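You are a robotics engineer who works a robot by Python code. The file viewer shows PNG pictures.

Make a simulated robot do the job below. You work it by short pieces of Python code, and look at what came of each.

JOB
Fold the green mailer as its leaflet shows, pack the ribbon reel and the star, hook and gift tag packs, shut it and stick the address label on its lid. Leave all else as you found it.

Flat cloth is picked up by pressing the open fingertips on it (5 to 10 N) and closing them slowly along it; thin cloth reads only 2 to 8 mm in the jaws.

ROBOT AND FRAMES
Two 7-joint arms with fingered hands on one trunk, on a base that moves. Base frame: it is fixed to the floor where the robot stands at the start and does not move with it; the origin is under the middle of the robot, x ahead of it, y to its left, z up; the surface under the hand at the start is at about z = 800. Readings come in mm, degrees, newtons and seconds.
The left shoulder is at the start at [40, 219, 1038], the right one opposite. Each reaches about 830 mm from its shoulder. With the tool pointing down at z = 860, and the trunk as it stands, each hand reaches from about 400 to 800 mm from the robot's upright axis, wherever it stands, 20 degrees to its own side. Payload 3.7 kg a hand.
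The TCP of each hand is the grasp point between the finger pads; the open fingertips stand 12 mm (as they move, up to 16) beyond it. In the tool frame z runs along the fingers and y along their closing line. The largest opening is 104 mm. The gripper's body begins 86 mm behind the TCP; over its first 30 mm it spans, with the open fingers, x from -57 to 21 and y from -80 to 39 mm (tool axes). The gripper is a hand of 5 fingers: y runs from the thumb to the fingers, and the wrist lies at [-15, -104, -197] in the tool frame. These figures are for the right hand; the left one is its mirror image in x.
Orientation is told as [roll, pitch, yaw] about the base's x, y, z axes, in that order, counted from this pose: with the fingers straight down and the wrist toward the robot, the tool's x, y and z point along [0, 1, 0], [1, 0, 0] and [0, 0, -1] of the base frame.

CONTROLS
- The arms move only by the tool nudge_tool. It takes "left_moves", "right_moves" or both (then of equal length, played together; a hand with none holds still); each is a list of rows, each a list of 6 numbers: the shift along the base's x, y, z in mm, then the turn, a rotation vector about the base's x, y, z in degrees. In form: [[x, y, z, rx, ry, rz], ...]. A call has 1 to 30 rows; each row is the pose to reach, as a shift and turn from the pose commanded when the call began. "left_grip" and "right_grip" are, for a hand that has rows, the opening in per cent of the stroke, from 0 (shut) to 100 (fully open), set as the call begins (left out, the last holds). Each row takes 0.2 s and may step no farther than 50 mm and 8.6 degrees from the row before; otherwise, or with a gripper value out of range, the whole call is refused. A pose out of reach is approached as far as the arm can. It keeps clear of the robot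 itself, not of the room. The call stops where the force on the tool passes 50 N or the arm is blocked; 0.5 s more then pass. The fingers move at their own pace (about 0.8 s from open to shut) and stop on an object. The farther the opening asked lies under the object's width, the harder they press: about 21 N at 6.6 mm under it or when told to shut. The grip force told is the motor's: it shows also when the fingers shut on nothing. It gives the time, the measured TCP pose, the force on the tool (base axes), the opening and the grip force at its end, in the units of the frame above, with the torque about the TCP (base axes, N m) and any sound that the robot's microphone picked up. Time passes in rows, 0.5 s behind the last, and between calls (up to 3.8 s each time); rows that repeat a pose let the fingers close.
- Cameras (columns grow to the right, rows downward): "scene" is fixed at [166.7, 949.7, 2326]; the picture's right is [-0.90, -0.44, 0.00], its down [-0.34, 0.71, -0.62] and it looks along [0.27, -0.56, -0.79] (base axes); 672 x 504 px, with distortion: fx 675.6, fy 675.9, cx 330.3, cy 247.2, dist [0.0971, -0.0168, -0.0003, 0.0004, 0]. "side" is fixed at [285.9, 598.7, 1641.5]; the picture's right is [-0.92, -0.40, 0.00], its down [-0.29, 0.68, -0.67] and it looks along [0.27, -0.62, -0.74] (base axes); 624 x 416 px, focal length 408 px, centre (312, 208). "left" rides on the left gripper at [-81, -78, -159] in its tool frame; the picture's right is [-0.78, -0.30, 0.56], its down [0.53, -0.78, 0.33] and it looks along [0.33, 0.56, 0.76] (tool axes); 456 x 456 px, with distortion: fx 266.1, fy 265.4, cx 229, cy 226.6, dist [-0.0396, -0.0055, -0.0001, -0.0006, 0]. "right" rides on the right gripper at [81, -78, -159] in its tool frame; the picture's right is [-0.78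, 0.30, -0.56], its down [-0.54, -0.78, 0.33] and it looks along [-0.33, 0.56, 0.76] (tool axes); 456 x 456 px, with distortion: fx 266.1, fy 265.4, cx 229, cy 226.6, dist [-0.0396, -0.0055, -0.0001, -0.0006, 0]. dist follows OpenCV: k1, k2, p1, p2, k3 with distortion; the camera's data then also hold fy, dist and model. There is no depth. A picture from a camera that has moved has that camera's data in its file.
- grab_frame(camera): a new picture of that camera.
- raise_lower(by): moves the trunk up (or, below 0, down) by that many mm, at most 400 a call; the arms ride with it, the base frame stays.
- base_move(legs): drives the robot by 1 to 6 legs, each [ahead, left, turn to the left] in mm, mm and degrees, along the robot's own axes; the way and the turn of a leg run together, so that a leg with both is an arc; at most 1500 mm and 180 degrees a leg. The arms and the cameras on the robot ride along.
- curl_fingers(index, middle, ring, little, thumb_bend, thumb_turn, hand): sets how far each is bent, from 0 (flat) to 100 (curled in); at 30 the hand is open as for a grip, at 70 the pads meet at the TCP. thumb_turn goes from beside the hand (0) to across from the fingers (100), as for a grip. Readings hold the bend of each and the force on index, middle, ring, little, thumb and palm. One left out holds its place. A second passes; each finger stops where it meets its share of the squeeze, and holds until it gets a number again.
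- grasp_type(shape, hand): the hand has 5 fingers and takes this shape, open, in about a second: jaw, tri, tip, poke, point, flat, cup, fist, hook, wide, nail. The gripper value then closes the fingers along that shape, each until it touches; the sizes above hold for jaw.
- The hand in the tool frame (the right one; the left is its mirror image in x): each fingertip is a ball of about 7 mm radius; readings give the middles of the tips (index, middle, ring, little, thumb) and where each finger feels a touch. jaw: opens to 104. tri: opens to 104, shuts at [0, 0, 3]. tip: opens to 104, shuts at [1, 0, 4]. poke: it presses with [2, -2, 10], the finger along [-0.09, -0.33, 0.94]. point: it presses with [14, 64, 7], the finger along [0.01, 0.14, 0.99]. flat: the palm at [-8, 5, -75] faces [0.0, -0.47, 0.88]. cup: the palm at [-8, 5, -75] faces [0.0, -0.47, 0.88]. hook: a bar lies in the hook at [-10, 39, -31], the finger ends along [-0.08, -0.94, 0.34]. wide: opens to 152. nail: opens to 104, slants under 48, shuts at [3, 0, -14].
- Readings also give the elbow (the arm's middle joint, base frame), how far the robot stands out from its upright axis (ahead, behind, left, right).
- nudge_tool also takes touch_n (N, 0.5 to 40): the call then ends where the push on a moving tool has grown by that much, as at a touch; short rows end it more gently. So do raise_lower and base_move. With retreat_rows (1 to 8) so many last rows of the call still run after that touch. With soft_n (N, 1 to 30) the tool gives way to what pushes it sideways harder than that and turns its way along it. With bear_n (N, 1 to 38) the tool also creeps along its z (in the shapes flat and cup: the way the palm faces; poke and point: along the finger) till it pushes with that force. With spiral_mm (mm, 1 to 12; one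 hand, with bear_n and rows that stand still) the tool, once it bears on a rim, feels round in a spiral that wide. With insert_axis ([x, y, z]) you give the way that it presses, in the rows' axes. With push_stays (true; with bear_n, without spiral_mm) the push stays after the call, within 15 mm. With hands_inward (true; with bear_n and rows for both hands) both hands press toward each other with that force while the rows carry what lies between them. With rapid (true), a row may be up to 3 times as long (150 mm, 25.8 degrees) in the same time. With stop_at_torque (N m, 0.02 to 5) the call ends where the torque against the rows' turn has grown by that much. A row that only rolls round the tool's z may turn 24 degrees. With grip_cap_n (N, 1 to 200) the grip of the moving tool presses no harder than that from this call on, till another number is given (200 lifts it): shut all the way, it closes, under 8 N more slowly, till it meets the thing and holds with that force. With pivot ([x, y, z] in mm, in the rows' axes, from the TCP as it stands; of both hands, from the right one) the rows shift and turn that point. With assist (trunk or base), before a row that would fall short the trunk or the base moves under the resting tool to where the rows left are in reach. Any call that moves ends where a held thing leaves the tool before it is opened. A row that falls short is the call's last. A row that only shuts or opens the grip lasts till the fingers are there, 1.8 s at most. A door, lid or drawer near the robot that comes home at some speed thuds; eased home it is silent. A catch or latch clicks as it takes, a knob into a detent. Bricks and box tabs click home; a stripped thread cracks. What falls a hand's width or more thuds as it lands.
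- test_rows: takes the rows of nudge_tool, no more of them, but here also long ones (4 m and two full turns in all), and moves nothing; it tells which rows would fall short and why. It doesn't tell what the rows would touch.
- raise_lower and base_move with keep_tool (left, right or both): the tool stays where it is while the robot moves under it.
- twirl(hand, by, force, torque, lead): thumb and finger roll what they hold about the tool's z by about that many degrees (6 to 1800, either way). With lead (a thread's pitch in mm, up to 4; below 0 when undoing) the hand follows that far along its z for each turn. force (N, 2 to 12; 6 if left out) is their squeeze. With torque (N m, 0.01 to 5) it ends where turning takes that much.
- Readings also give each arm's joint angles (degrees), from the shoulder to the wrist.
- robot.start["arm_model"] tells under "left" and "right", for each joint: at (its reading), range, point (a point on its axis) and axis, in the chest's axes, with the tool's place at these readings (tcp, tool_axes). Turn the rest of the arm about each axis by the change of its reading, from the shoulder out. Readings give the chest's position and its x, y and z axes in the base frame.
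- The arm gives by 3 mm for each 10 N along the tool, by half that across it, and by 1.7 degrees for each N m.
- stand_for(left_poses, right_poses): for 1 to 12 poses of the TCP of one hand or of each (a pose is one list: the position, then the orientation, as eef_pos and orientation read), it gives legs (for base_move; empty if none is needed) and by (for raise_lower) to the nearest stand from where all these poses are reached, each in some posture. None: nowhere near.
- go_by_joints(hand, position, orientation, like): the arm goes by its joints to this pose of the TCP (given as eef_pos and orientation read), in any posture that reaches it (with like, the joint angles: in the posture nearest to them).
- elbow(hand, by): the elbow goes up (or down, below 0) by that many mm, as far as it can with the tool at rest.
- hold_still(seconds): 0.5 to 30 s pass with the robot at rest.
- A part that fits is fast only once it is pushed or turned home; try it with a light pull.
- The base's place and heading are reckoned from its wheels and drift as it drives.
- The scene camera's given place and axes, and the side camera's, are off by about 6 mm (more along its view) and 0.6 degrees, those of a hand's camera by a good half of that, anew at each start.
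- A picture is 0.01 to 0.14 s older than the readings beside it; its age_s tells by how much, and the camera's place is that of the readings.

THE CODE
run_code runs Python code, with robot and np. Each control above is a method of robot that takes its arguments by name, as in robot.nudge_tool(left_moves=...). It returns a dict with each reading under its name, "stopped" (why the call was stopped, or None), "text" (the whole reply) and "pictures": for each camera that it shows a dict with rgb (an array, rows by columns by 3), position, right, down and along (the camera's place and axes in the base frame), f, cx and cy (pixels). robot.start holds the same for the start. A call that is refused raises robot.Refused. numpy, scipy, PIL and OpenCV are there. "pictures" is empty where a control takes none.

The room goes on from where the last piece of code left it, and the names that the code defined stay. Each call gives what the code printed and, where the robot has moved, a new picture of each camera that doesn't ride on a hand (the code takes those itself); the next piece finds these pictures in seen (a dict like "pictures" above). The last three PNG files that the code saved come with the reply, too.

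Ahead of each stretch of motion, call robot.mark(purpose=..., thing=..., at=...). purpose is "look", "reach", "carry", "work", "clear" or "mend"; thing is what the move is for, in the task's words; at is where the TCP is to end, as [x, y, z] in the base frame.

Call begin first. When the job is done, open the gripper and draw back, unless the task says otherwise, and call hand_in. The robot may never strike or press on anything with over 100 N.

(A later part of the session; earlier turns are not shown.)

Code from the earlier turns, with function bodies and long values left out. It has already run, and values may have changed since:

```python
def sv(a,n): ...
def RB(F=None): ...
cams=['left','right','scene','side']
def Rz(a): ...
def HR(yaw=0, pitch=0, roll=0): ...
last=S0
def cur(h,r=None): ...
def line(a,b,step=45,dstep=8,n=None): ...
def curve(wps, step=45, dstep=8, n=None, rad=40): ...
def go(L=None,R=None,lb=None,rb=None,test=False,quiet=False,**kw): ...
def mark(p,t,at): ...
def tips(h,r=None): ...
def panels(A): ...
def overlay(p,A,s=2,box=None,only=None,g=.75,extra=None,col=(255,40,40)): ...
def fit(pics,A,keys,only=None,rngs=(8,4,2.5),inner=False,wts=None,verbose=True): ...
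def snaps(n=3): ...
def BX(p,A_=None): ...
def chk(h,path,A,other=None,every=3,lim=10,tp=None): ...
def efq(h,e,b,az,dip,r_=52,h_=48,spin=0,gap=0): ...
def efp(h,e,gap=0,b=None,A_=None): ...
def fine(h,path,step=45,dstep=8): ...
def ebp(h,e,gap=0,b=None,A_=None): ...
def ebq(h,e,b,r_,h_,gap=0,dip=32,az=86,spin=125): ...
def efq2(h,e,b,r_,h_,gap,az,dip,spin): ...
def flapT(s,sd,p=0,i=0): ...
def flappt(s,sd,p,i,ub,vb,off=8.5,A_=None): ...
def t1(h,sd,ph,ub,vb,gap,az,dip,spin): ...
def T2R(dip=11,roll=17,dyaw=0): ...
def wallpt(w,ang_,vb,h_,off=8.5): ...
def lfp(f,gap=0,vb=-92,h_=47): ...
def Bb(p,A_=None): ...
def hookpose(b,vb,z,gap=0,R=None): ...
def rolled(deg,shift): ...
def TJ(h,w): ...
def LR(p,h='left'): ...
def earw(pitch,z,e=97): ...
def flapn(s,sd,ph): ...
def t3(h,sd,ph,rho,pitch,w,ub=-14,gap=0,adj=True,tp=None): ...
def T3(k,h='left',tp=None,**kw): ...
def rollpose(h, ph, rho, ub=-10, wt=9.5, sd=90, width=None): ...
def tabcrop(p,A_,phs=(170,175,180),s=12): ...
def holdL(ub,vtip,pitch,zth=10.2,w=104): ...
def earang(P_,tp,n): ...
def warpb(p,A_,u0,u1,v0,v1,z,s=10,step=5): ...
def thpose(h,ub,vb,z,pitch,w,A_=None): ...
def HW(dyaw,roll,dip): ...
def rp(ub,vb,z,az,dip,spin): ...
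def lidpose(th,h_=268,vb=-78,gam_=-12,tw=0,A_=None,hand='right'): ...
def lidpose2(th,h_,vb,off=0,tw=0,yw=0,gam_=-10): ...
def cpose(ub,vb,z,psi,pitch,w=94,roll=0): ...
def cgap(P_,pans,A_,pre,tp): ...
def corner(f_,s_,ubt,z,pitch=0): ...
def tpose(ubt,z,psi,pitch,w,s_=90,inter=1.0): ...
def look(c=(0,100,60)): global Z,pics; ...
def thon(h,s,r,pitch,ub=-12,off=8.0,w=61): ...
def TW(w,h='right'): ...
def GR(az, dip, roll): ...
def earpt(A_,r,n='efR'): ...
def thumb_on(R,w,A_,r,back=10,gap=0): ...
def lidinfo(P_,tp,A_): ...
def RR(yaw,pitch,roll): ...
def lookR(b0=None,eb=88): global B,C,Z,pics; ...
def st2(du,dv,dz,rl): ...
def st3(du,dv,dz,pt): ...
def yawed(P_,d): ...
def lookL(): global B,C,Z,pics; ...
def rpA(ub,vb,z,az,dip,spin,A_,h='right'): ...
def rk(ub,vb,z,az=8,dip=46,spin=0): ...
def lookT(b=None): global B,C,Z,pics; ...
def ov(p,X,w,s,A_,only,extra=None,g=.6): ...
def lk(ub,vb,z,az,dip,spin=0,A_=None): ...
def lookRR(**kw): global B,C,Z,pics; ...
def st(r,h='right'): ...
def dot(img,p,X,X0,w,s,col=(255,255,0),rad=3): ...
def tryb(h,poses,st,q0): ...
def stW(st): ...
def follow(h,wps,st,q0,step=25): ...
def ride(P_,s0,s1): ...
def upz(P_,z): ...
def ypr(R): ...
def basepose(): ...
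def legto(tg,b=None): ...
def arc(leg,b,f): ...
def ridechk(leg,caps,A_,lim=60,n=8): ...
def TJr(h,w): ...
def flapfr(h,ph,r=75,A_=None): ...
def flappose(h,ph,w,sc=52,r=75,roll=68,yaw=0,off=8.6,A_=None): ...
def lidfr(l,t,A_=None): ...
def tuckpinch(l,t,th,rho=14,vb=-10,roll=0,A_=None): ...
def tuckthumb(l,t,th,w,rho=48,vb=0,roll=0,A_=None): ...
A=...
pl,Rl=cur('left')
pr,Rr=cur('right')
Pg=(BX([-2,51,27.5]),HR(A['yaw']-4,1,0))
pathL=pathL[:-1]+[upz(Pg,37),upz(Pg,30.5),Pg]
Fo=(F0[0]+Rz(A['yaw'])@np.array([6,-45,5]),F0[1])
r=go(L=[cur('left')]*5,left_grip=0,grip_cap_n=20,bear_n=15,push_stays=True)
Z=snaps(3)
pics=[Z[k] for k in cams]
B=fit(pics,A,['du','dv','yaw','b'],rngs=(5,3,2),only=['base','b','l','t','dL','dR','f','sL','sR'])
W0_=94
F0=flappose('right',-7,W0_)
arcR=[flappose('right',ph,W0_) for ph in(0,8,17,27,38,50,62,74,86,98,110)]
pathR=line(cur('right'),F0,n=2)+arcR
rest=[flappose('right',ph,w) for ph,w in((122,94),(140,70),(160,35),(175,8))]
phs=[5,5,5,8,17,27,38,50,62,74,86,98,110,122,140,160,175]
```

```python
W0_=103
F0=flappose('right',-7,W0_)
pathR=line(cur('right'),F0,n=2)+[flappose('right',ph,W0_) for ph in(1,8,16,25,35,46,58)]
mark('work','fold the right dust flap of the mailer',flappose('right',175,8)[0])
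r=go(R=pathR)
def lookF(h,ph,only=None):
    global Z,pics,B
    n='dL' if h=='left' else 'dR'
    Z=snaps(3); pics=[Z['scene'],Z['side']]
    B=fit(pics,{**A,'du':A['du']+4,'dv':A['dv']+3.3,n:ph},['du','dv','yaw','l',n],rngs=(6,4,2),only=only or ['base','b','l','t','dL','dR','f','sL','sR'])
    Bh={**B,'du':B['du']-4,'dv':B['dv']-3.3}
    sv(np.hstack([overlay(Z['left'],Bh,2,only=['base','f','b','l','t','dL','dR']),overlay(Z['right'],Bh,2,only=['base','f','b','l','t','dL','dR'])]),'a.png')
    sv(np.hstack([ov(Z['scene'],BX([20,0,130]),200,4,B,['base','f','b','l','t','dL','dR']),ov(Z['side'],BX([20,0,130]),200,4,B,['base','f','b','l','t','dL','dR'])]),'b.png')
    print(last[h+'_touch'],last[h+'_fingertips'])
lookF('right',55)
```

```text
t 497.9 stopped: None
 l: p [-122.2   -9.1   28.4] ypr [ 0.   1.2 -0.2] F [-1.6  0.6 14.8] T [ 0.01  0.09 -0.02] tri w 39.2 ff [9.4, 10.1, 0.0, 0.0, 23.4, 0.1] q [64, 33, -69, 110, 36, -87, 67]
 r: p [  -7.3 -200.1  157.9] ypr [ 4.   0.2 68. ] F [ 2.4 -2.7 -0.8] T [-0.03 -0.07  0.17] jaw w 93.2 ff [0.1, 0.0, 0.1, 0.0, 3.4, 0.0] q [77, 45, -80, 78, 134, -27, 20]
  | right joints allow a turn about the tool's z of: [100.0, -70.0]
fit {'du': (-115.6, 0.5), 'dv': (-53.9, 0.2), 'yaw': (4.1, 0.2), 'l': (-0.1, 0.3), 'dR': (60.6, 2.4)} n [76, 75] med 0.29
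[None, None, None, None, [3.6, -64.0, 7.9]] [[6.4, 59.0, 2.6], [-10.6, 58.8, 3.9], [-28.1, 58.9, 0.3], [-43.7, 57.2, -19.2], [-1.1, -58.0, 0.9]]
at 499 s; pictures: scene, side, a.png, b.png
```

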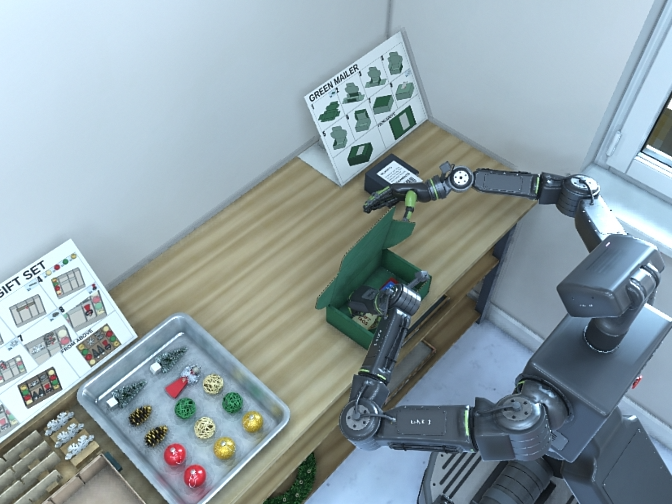

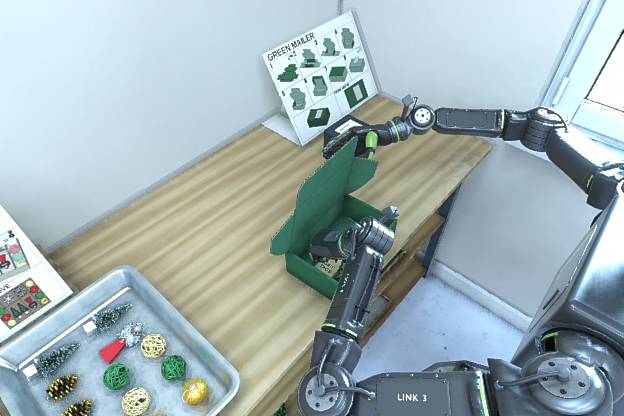

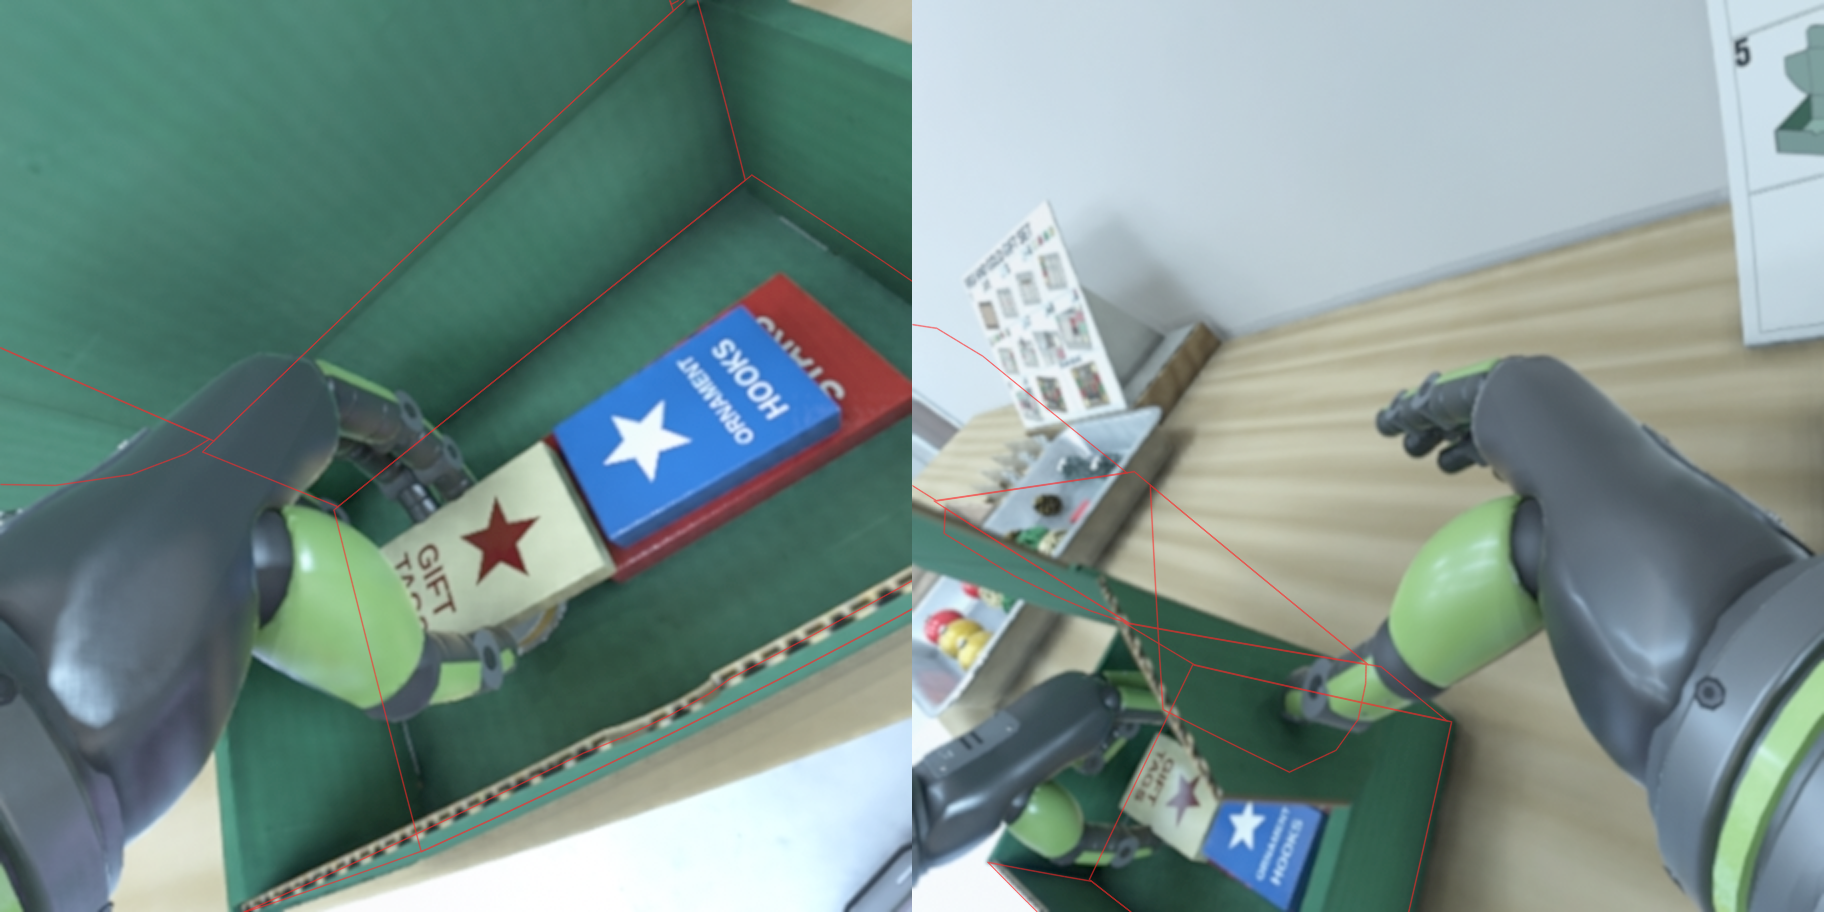

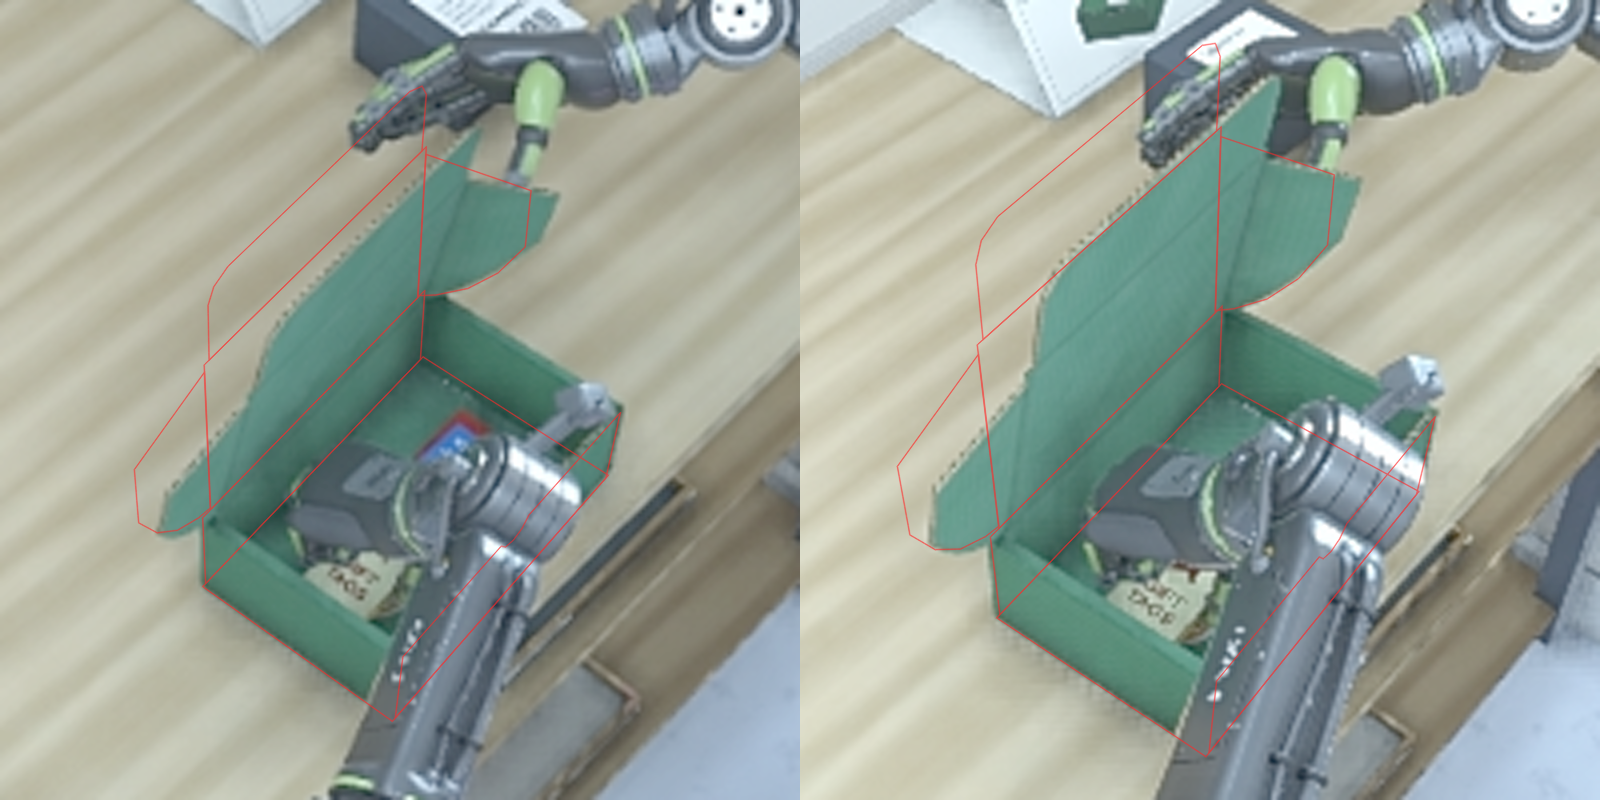

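```python
best=None
for l0 in(10,13,16):
    B=fit(pics,{**A,'du':-115.6,'dv':-54.1,'yaw':4.1,'dR':48,'l':l0},['l','t','dR','dL'],rngs=(6,4,2),only=['l','t','dL','dR'])
Bh={**B,'du':B['du']-4,'dv':B['dv']-3.3}
B2=fit([Z['right']],Bh,['du','dv','dR'],rngs=(10,6,3),only=['base','t','dR','sR'])
sv(np.hstack([ov(Z['scene'],BX([20,0,130]),200,4,B,['base','f','b','l','t','dL','dR']),ov(Z['side'],BX([20,0,130]),200,4,B,['base','f','b','l','t','dL','dR'])]),'b.png')
sv(overlay(Z['right'],Bh,2,only=['base','f','b','l','t','dL','dR']),'a.png')
C,es,nn,er=flapfr('right',B['dR'],0,Bh); T=tips('right')[4]; print('thumb s,r,n',(T-C)@es,(T-C)@er,(T-C)@nn)
print(Bb(panels(Bh)['dR'][1],Bh),Bb(panels(Bh)['dR'][2],Bh))
```

```text
fit {'l': (11.5, 0.2), 't': (2.0, 0.9), 'dR': (43.2, 0.8), 'dL': (1.1, 0.6)} n [63, 44] med 0.51
fit {'l': (11.6, 0.2), 't': (2.0, 0.9), 'dR': (43.2, 0.8), 'dL': (1.1, 0.6)} n [63, 44] med 0.49
fit {'l': (11.5, 0.2), 't': (2.6, 0.7), 'dR': (43.3, 0.8), 'dL': (1.4, 0.6)} n [63, 45] med 0.35
fit {'du': (-123.2, 0.4), 'dv': (-71.0, 3.9), 'dR': (50.0, 3.4)} n [10] med 0.0
thumb s,r,n 44.48289735486034 82.70498039129423 10.936255372203787
[  71.12409896 -118.72628577   82.19594448] [  55.0516123  -133.99728587   90.59068857]
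at 499 s; pictures: b.png, a.png
```

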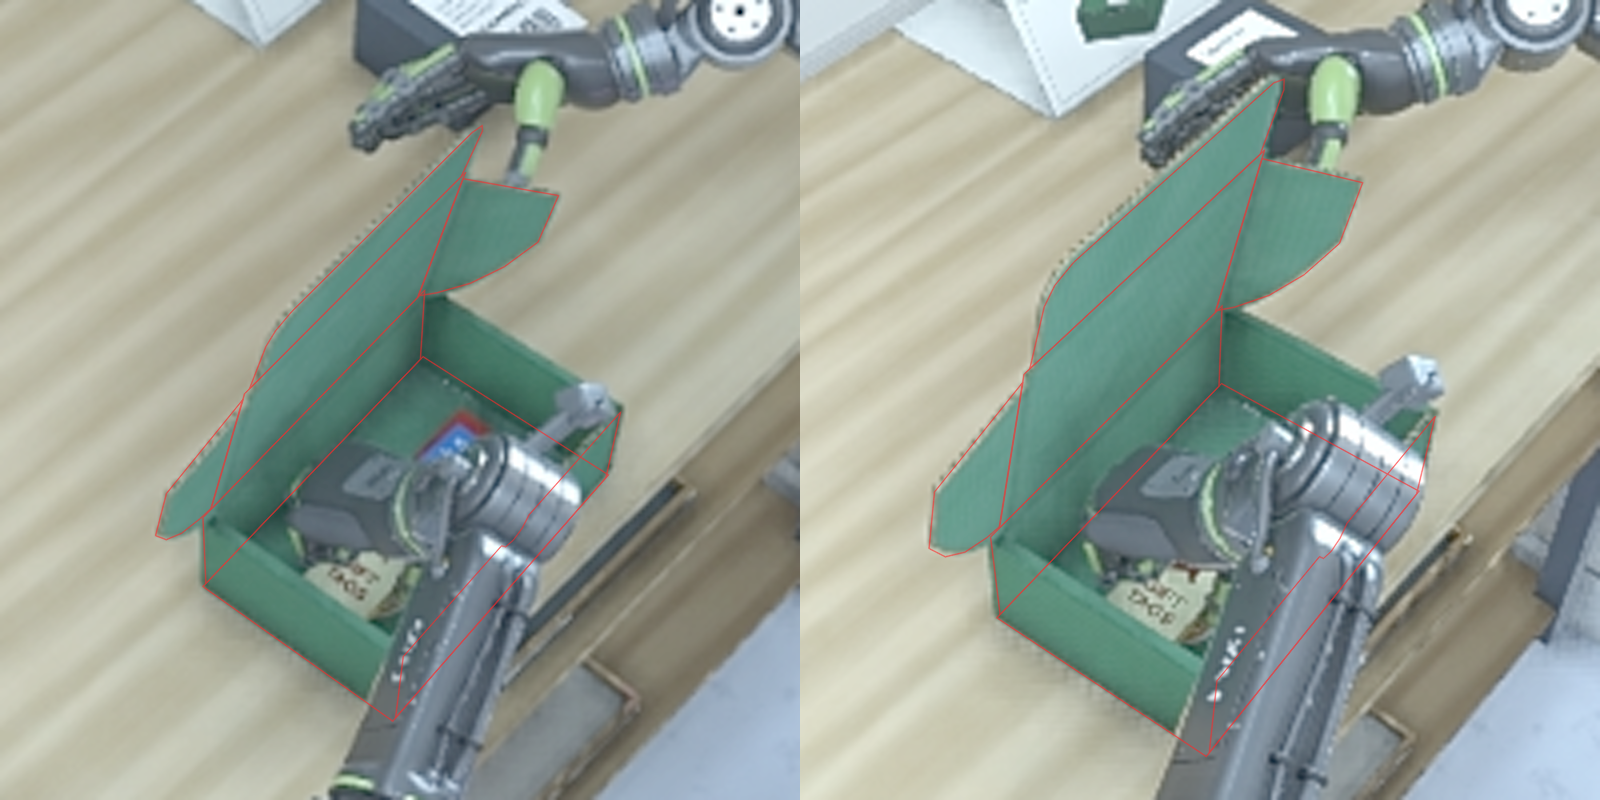

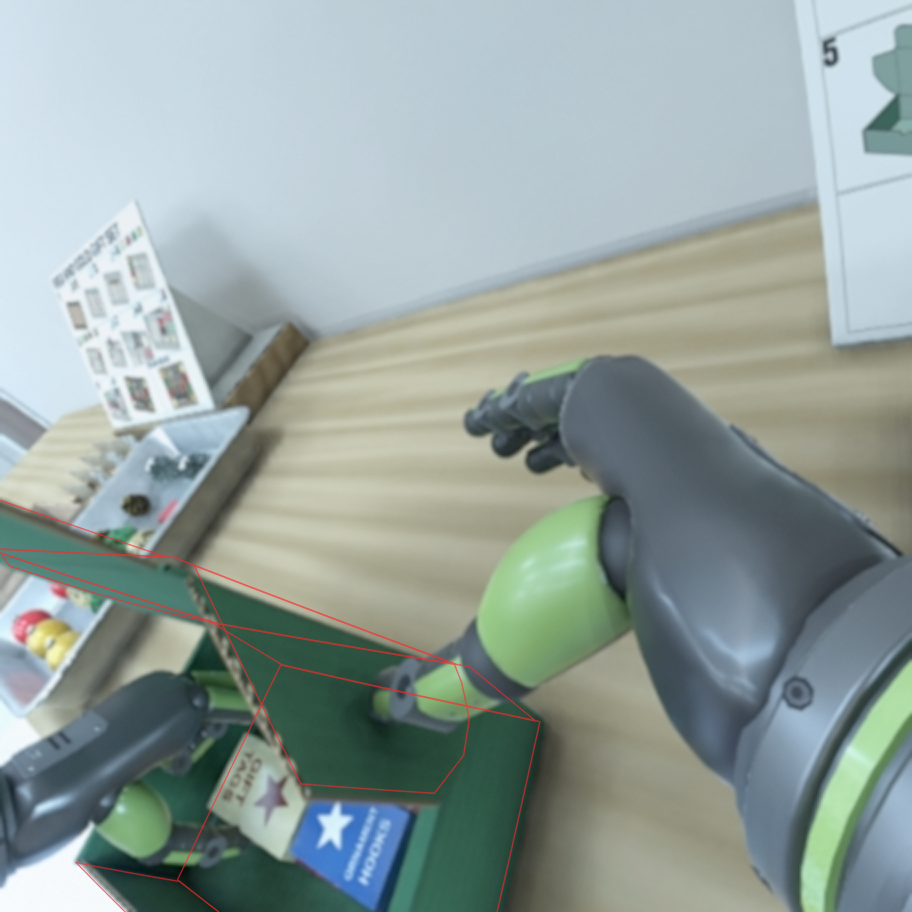

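```python
def fstep(h,ph,w,l,sc,r_=81,n=3,grip=True,**kw):
    P_=flappose(h,ph,w,sc=sc,r=r_,A_={**A,'l':l},**kw)
    k={h+'_grip':min(100,w/1.04)} if grip else {}
    r=go(**{'L' if h=='left' else 'R':line(cur(h),P_,n=n)},quiet=True,**k)
    o='right' if h=='left' else 'left'
    print(ph,r['t'],r['stopped'],Bb(cur(h)[0]).round(1),r[h+'_finger forces'],'F',np.round(np.array(r[h+'_ft_force'])@RB(),1),'anchor',np.round(np.array(r[o+'_ft_force'])@RB(),1),np.array([Bb(t) for t in tips(h)])[[1,4]].round(1).tolist())
    return r
print(Bb(tips('right')[4]).round(1),Bb(flappose('right',46,103,sc=45,r=81,A_={**A,'l':11.5})[0]).round(1),Bb(cur('right')[0]).round(1))
pathR=[flappose('right',ph,103,sc=sc,r=81,A_={**A,'l':l}) for ph,sc,l in((56,44.5,10),(67,43.5,8.5),(78,42.5,7))]
r=go(R=pathR,quiet=True); print(r['right_finger forces'],Bb(tips('right')[4]).round(1))
for ph,w,l,sc in[(92,78,5,42),(108,54,4,41)]:
    r=fstep('right',ph,w,l,sc)
    if r['stopped'] or max(r['right_finger forces'])>8: break
A['l']=4; lookF('right',108)
```

```text
[  44.2 -149.6  156.3] [  99.2 -149.9  155. ] [ 102.2 -149.9  157.9]
[0.0, 0.1, 0.0, 0.0, 2.7, 0.0] [  35.8 -126.2  155.9]
92 503.4 None [  79.5 -119.   157.8] [0.0, 0.0, 0.1, 0.1, 2.1, 0.1] F [ 1.1 -2.3 -0.3] anchor [-0.5  1.1 14.2] [[122.3, -119.7, 145.8], [43.2, -115.1, 156.5]]
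108 504.6 None [  68.9 -107.   159.1] [0.0, 0.0, 0.0, 0.0, 1.6, 0.0] F [ 0.1 -1.6  1. ] anchor [-0.9  1.5 14.5] [[100.4, -107.1, 146.7], [42.7, -105.0, 158.8]]
fit {'du': (-115.1, 0.4), 'dv': (-53.7, 0.3), 'yaw': (3.6, 0.2), 'l': (-1.8, 0.2), 'dR': (107.3, 0.9)} n [98, 84] med 0.3
[None, None, None, None, [3.6, -29.0, 12.1]] [[5.9, 29.1, 4.1], [-11.5, 31.5, 4.8], [-27.9, 34.7, -0.1], [-42.1, 37.1, -11.6], [0.5, -26.2, 1.8]]
at 505 s; pictures: scene, side, a.png, b.png
```

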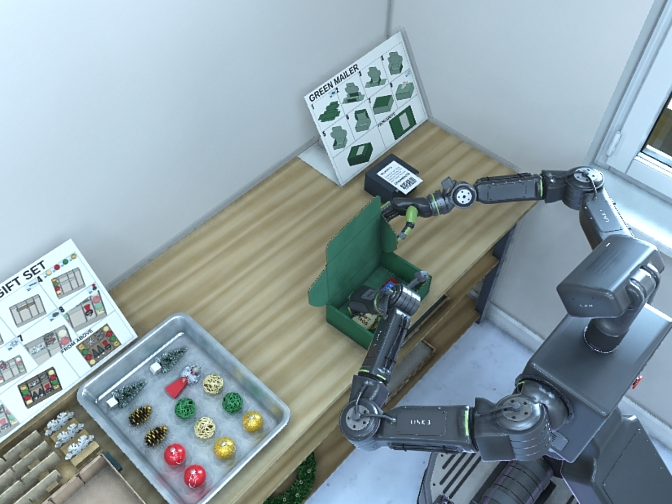

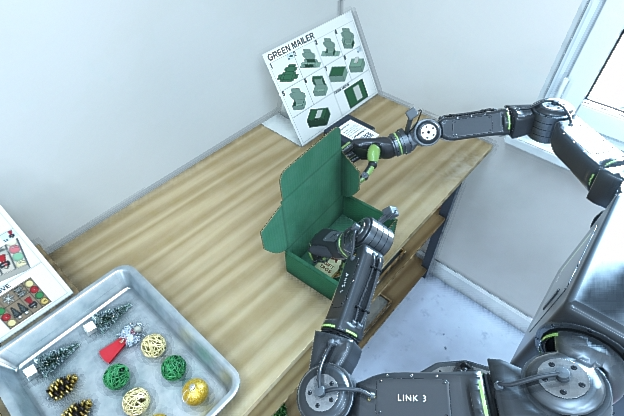

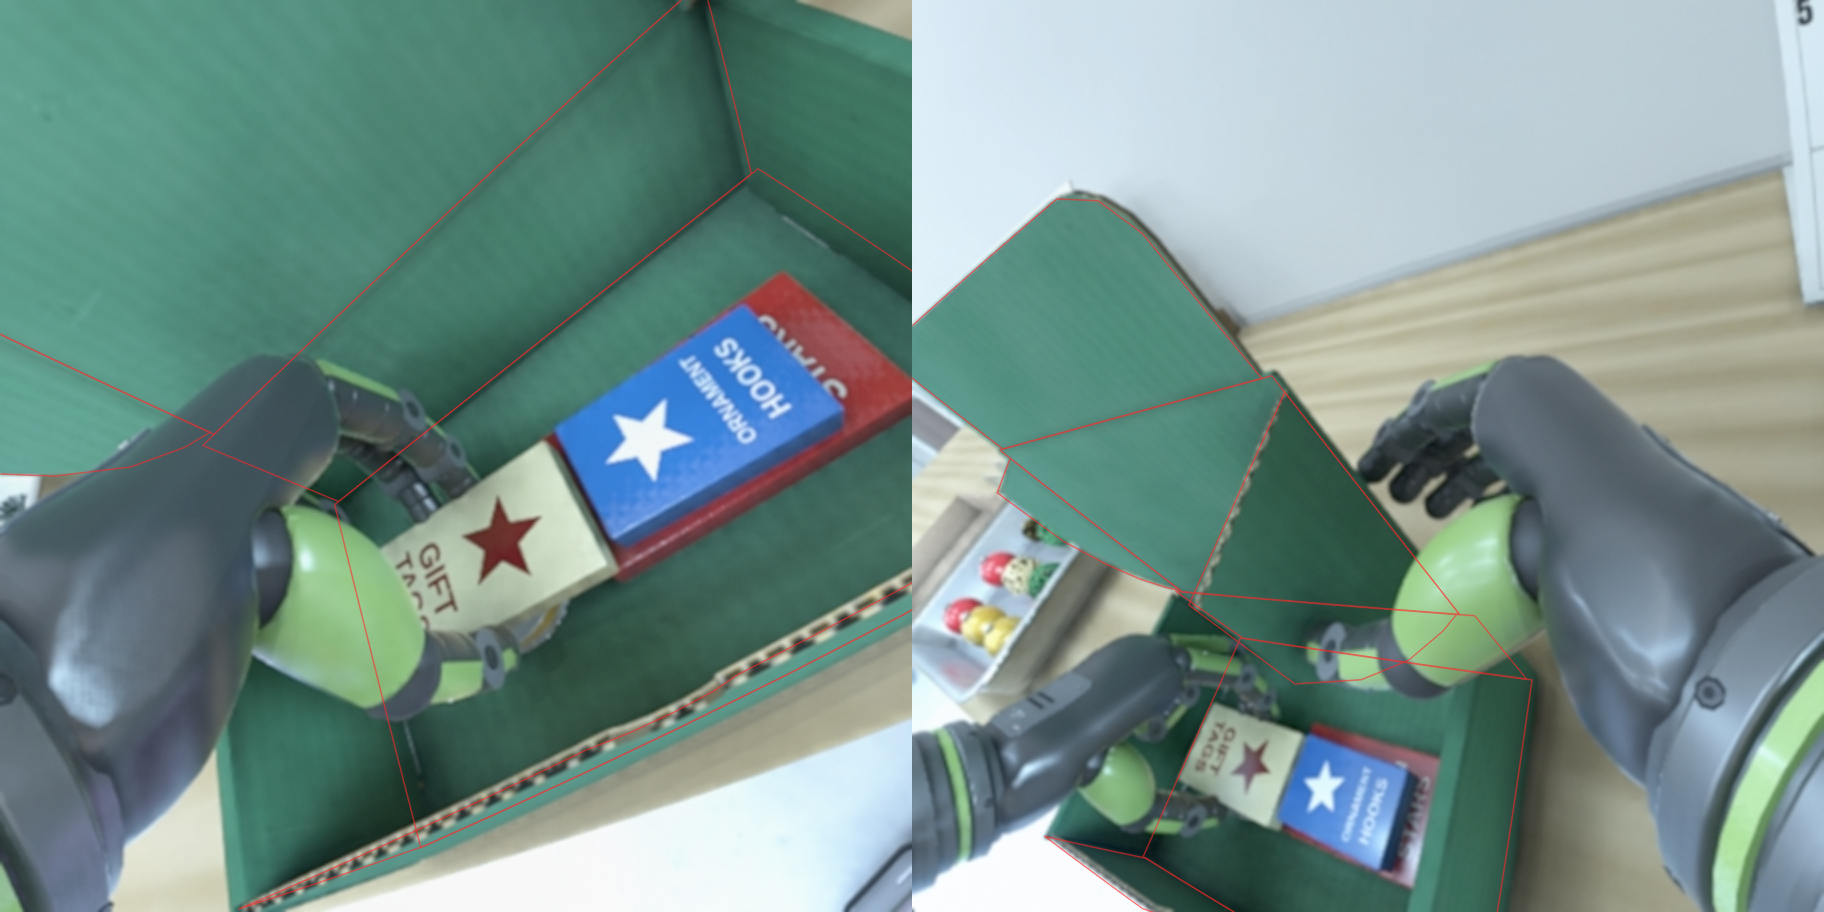

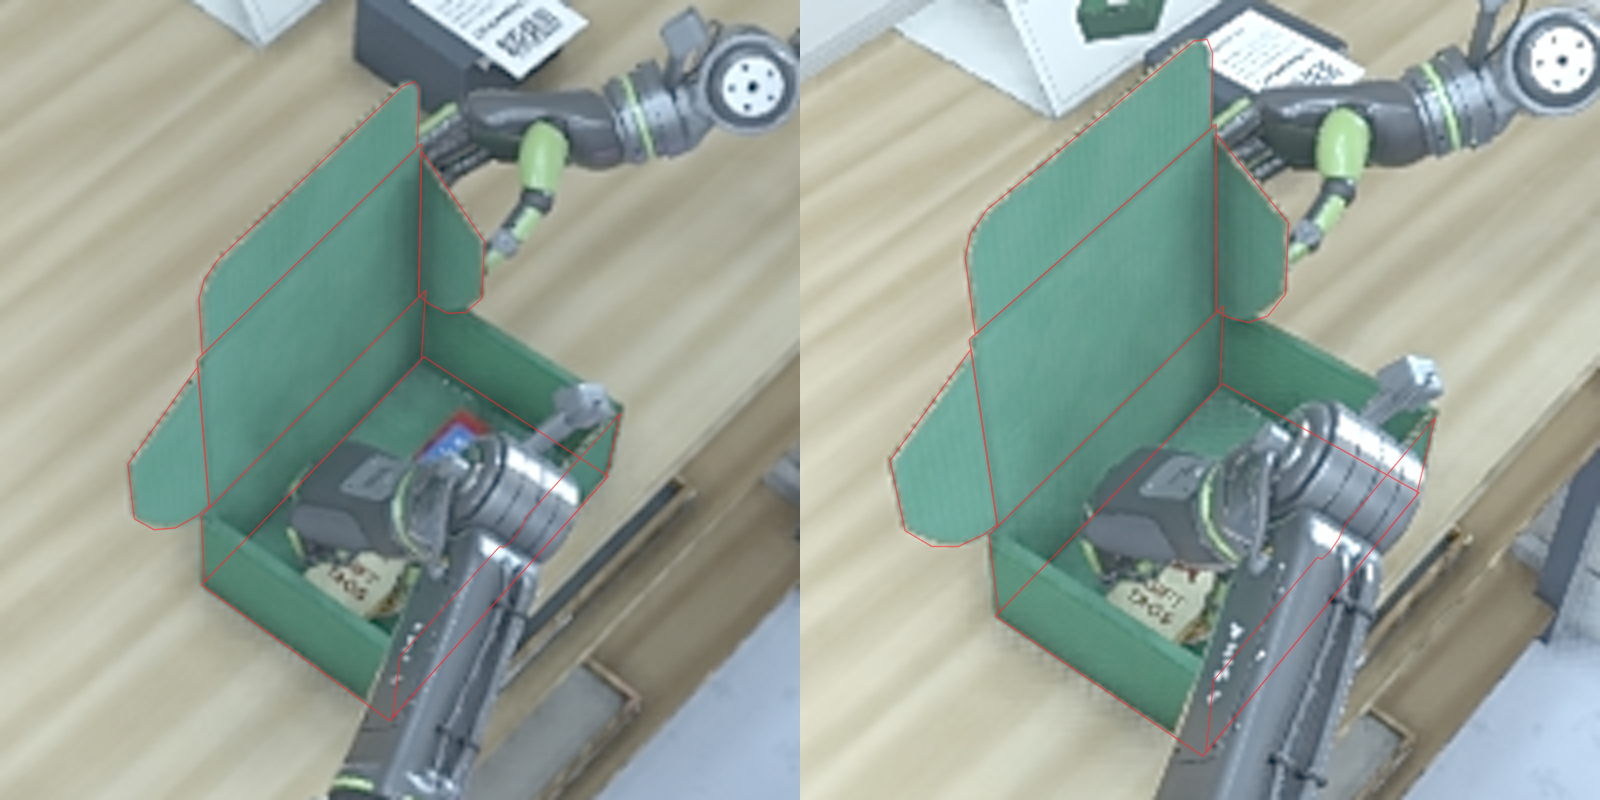

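```python
A['l']=0
for ph,w,l,sc in[(130,36,0,42),(153,20,0,43)]:
    r=fstep('right',ph,w,l,sc,r_=79)
    if r['stopped'] or max(r['right_finger forces'])>8: break
else:
    P_=flappose('right',176,6,sc=44,r=79)
    r=go(R=line(cur('right'),P_,n=2)+[P_]*4,right_grip=0,grip_cap_n=12)
lookF('right',172,only=['base','b','l','t','dL','f','sL','sR'])
```

```text
130 506.1 None [ 71.  -92.7 159.1] [1.9, 0.1, 0.4, 0.0, 2.1, 0.0] F [ 0.6 -1.6 -0.4] anchor [-1.4  1.2 15.4] [[96.9, -93.9, 148.2], [48.9, -90.3, 158.5]]
153 507.2 None [ 73.1 -79.2 157.3] [3.3, 0.7, 0.0, 0.1, 2.3, 0.0] F [ 1.1 -1.7  0.4] anchor [-1.2  0.9 14.7] [[90.0, -81.4, 146.2], [60.8, -78.3, 156.5]]
t 509.0 stopped: None
 l: p [-121.5   -6.9   27.6] ypr [0.3 1.2 0.2] F [ 0.8  4.7 15.1] T [0.04 0.18 0.02] tri w 39.4 ff [10.6, 11.0, 0.1, 0.0, 23.4, 0.0] q [64, 34, -69, 110, 36, -88, 67]
 r: p [ -34.3 -122.7  160. ] ypr [ 3.9  0.1 67.8] F [ 1.8 -4.2 -0.9] T [ 0.01 -0.04  0.  ] jaw w 14.3 ff [4.0, 2.1, 0.5, 0.8, 6.3, 0.0] q [87, 40, -96, 87, 123, -11, 39]
  | right joints allow a turn about the tool's z of: [120.0, -90.0]
fit {'du': (-112.4, 0.4), 'dv': (-51.7, 0.3), 'yaw': (5.4, 0.2), 'l': (1.8, 0.2), 'dR': (172.0, 9.0)} n [97, 81] med 0.27
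[[5.2, 4.9, 1.4], [-11.2, 5.3, 2.1], [-27.9, 6.1, -0.1], [-43.0, 5.9, -12.0], [-1.1, -2.9, 2.4]] [[6.1, 10.2, 2.7], [-9.8, 11.3, 2.0], [-28.6, 12.2, 0.3], [-43.2, 11.4, -11.2], [-0.8, -8.9, 0.6]]
at 509 s; pictures: scene, side, a.png, b.png
```

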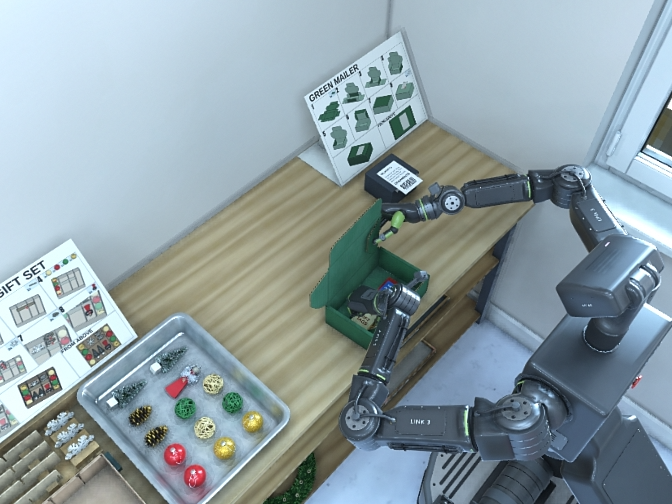

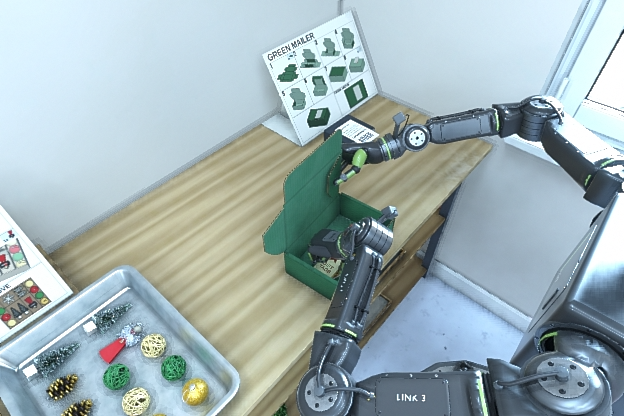

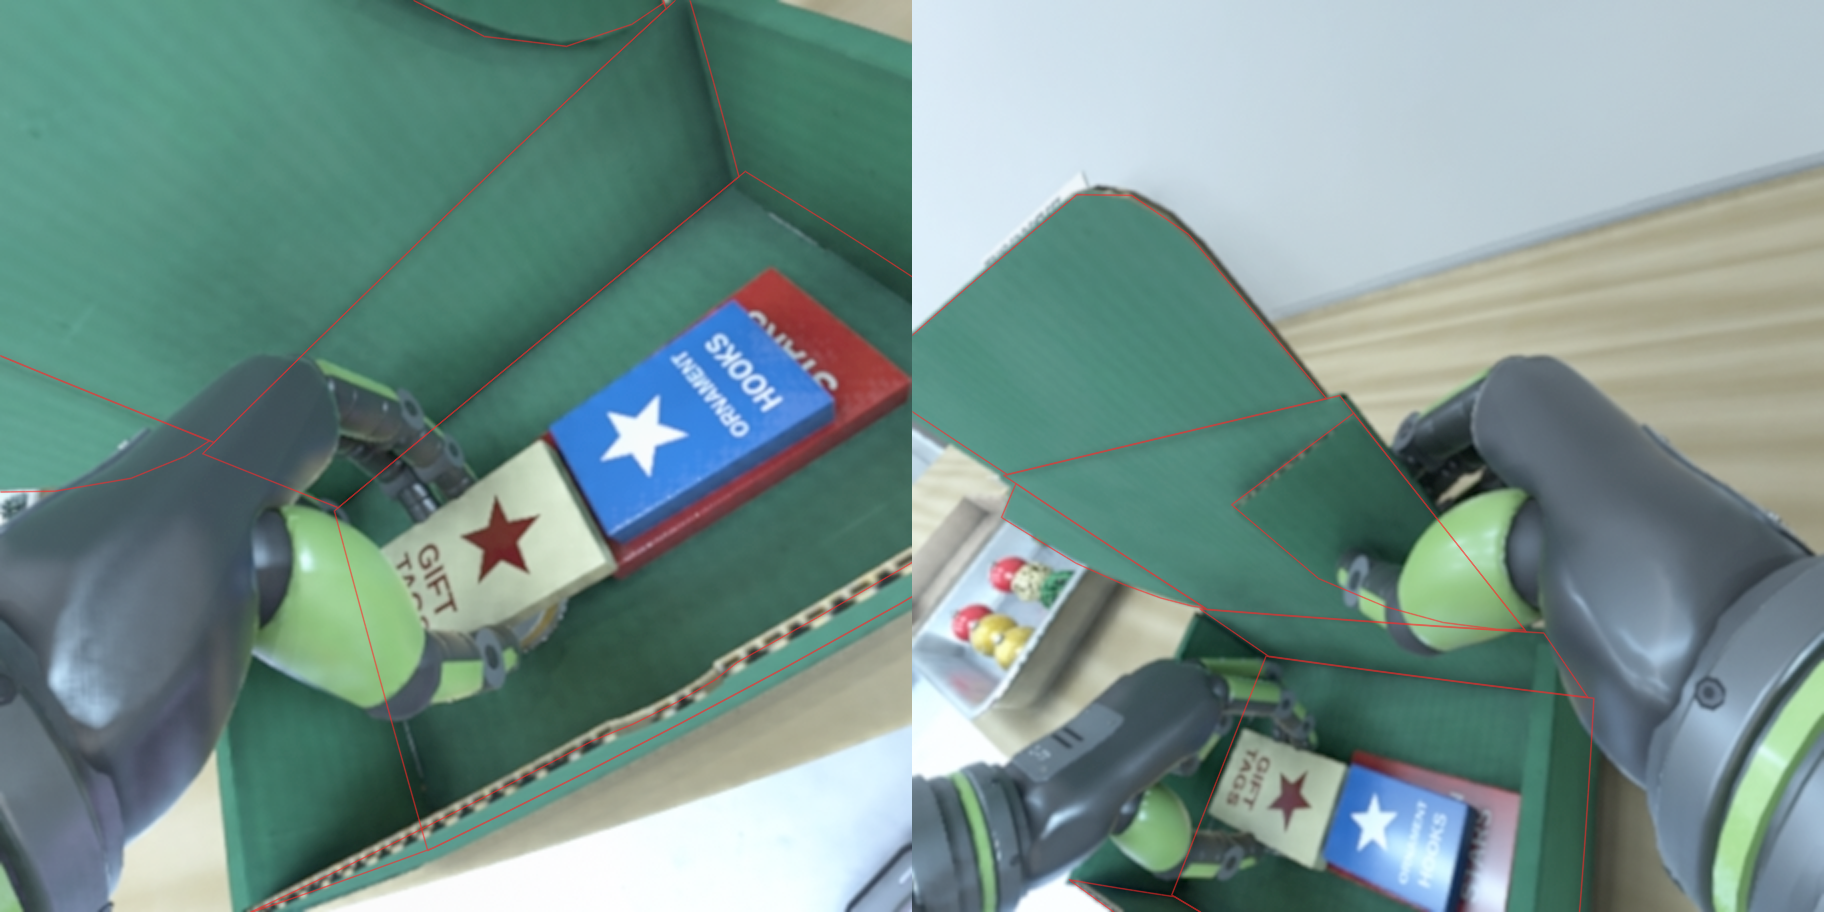

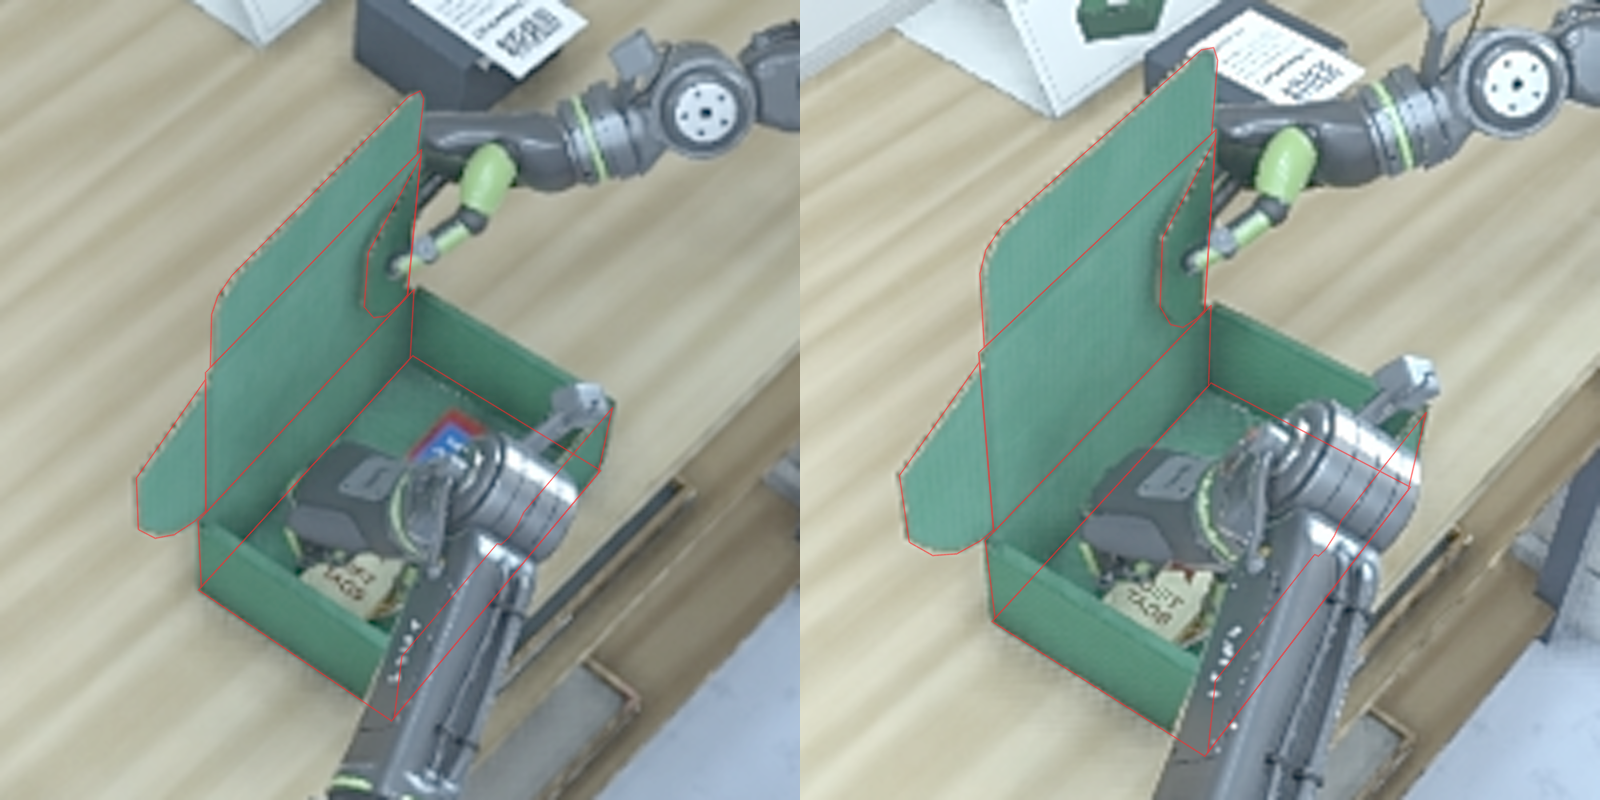

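```python
A.update(du=B['du']-4,dv=B['dv']-3.3,yaw=B['yaw'],l=1)
pr,Rr=cur('right'); b0=Bb(pr); print(b0)
mark('clear','right dust flap of the mailer',BX([70,-165,165]))
r=go(R=[(pr,Rr),(BX([b0[0],b0[1]-3,b0[2]]),Rr)],right_grip=62,quiet=True); print(r['stopped'],r['right_gripper_width'],r['right_finger forces'],r['right_fingertips'])
pathR=[(BX([u_,v_,z_]),Rr) for u_,v_,z_ in((78,-82,160),(76,-98,160),(74,-116,160),(72,-138,162),(70,-165,165))]
r=go(R=pathR)
lookF('right',88)
```

```text
[ 75.43566261 -75.14688276 160.        ]
None 64.9 [0.1, 0.0, 0.0, 0.0, 2.2, 0.1] [[6.1, 39.1, 3.3], [-11.3, 39.2, 4.1], [-26.6, 39.7, -0.2], [-41.8, 38.8, -12.2], [1.3, -41.7, 3.1]]
t 513.2 stopped: None
 l: p [-121.9   -7.3   27.2] ypr [ 0.3  1.4 -0.1] F [-1.   2.9 14.5] T [-0.    0.1   0.08] tri w 39.5 ff [10.8, 10.9, 0.0, 0.0, 23.8, 0.1] q [64, 34, -69, 110, 36, -87, 67]
 r: p [ -30.8 -213.1  165. ] ypr [ 3.4  0.2 68.1] F [ 0.5 -0.   1.3] T [-0.01 -0.   -0.02] jaw w 64.2 ff [0.1, 0.1, 0.1, 0.0, 0.0, 0.0] q [76, 50, -79, 85, 129, -25, 25]
  | right joints allow a turn about the tool's z of: [120.0, -80.0]
fit {'du': (-111.7, 0.5), 'dv': (-51.5, 0.3), 'yaw': (4.8, 0.2), 'l': (-6.1, 0.2), 'dR': (82.0, 1.1)} n [95, 82] med 0.34
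Traceback (most recent call last):
  File "code313", line 8, in <module>
    lookF('right',88)
    ~~~~~^^^^^^^^^^^^
  File "code309", line 15, in lookF
    print(last[h+'_touch'],last[h+'_fingertips'])
          ~~~~^^^^^^^^^^^^
KeyError: 'right_touch'
at 514 s; pictures: scene, side, a.png, b.png
```

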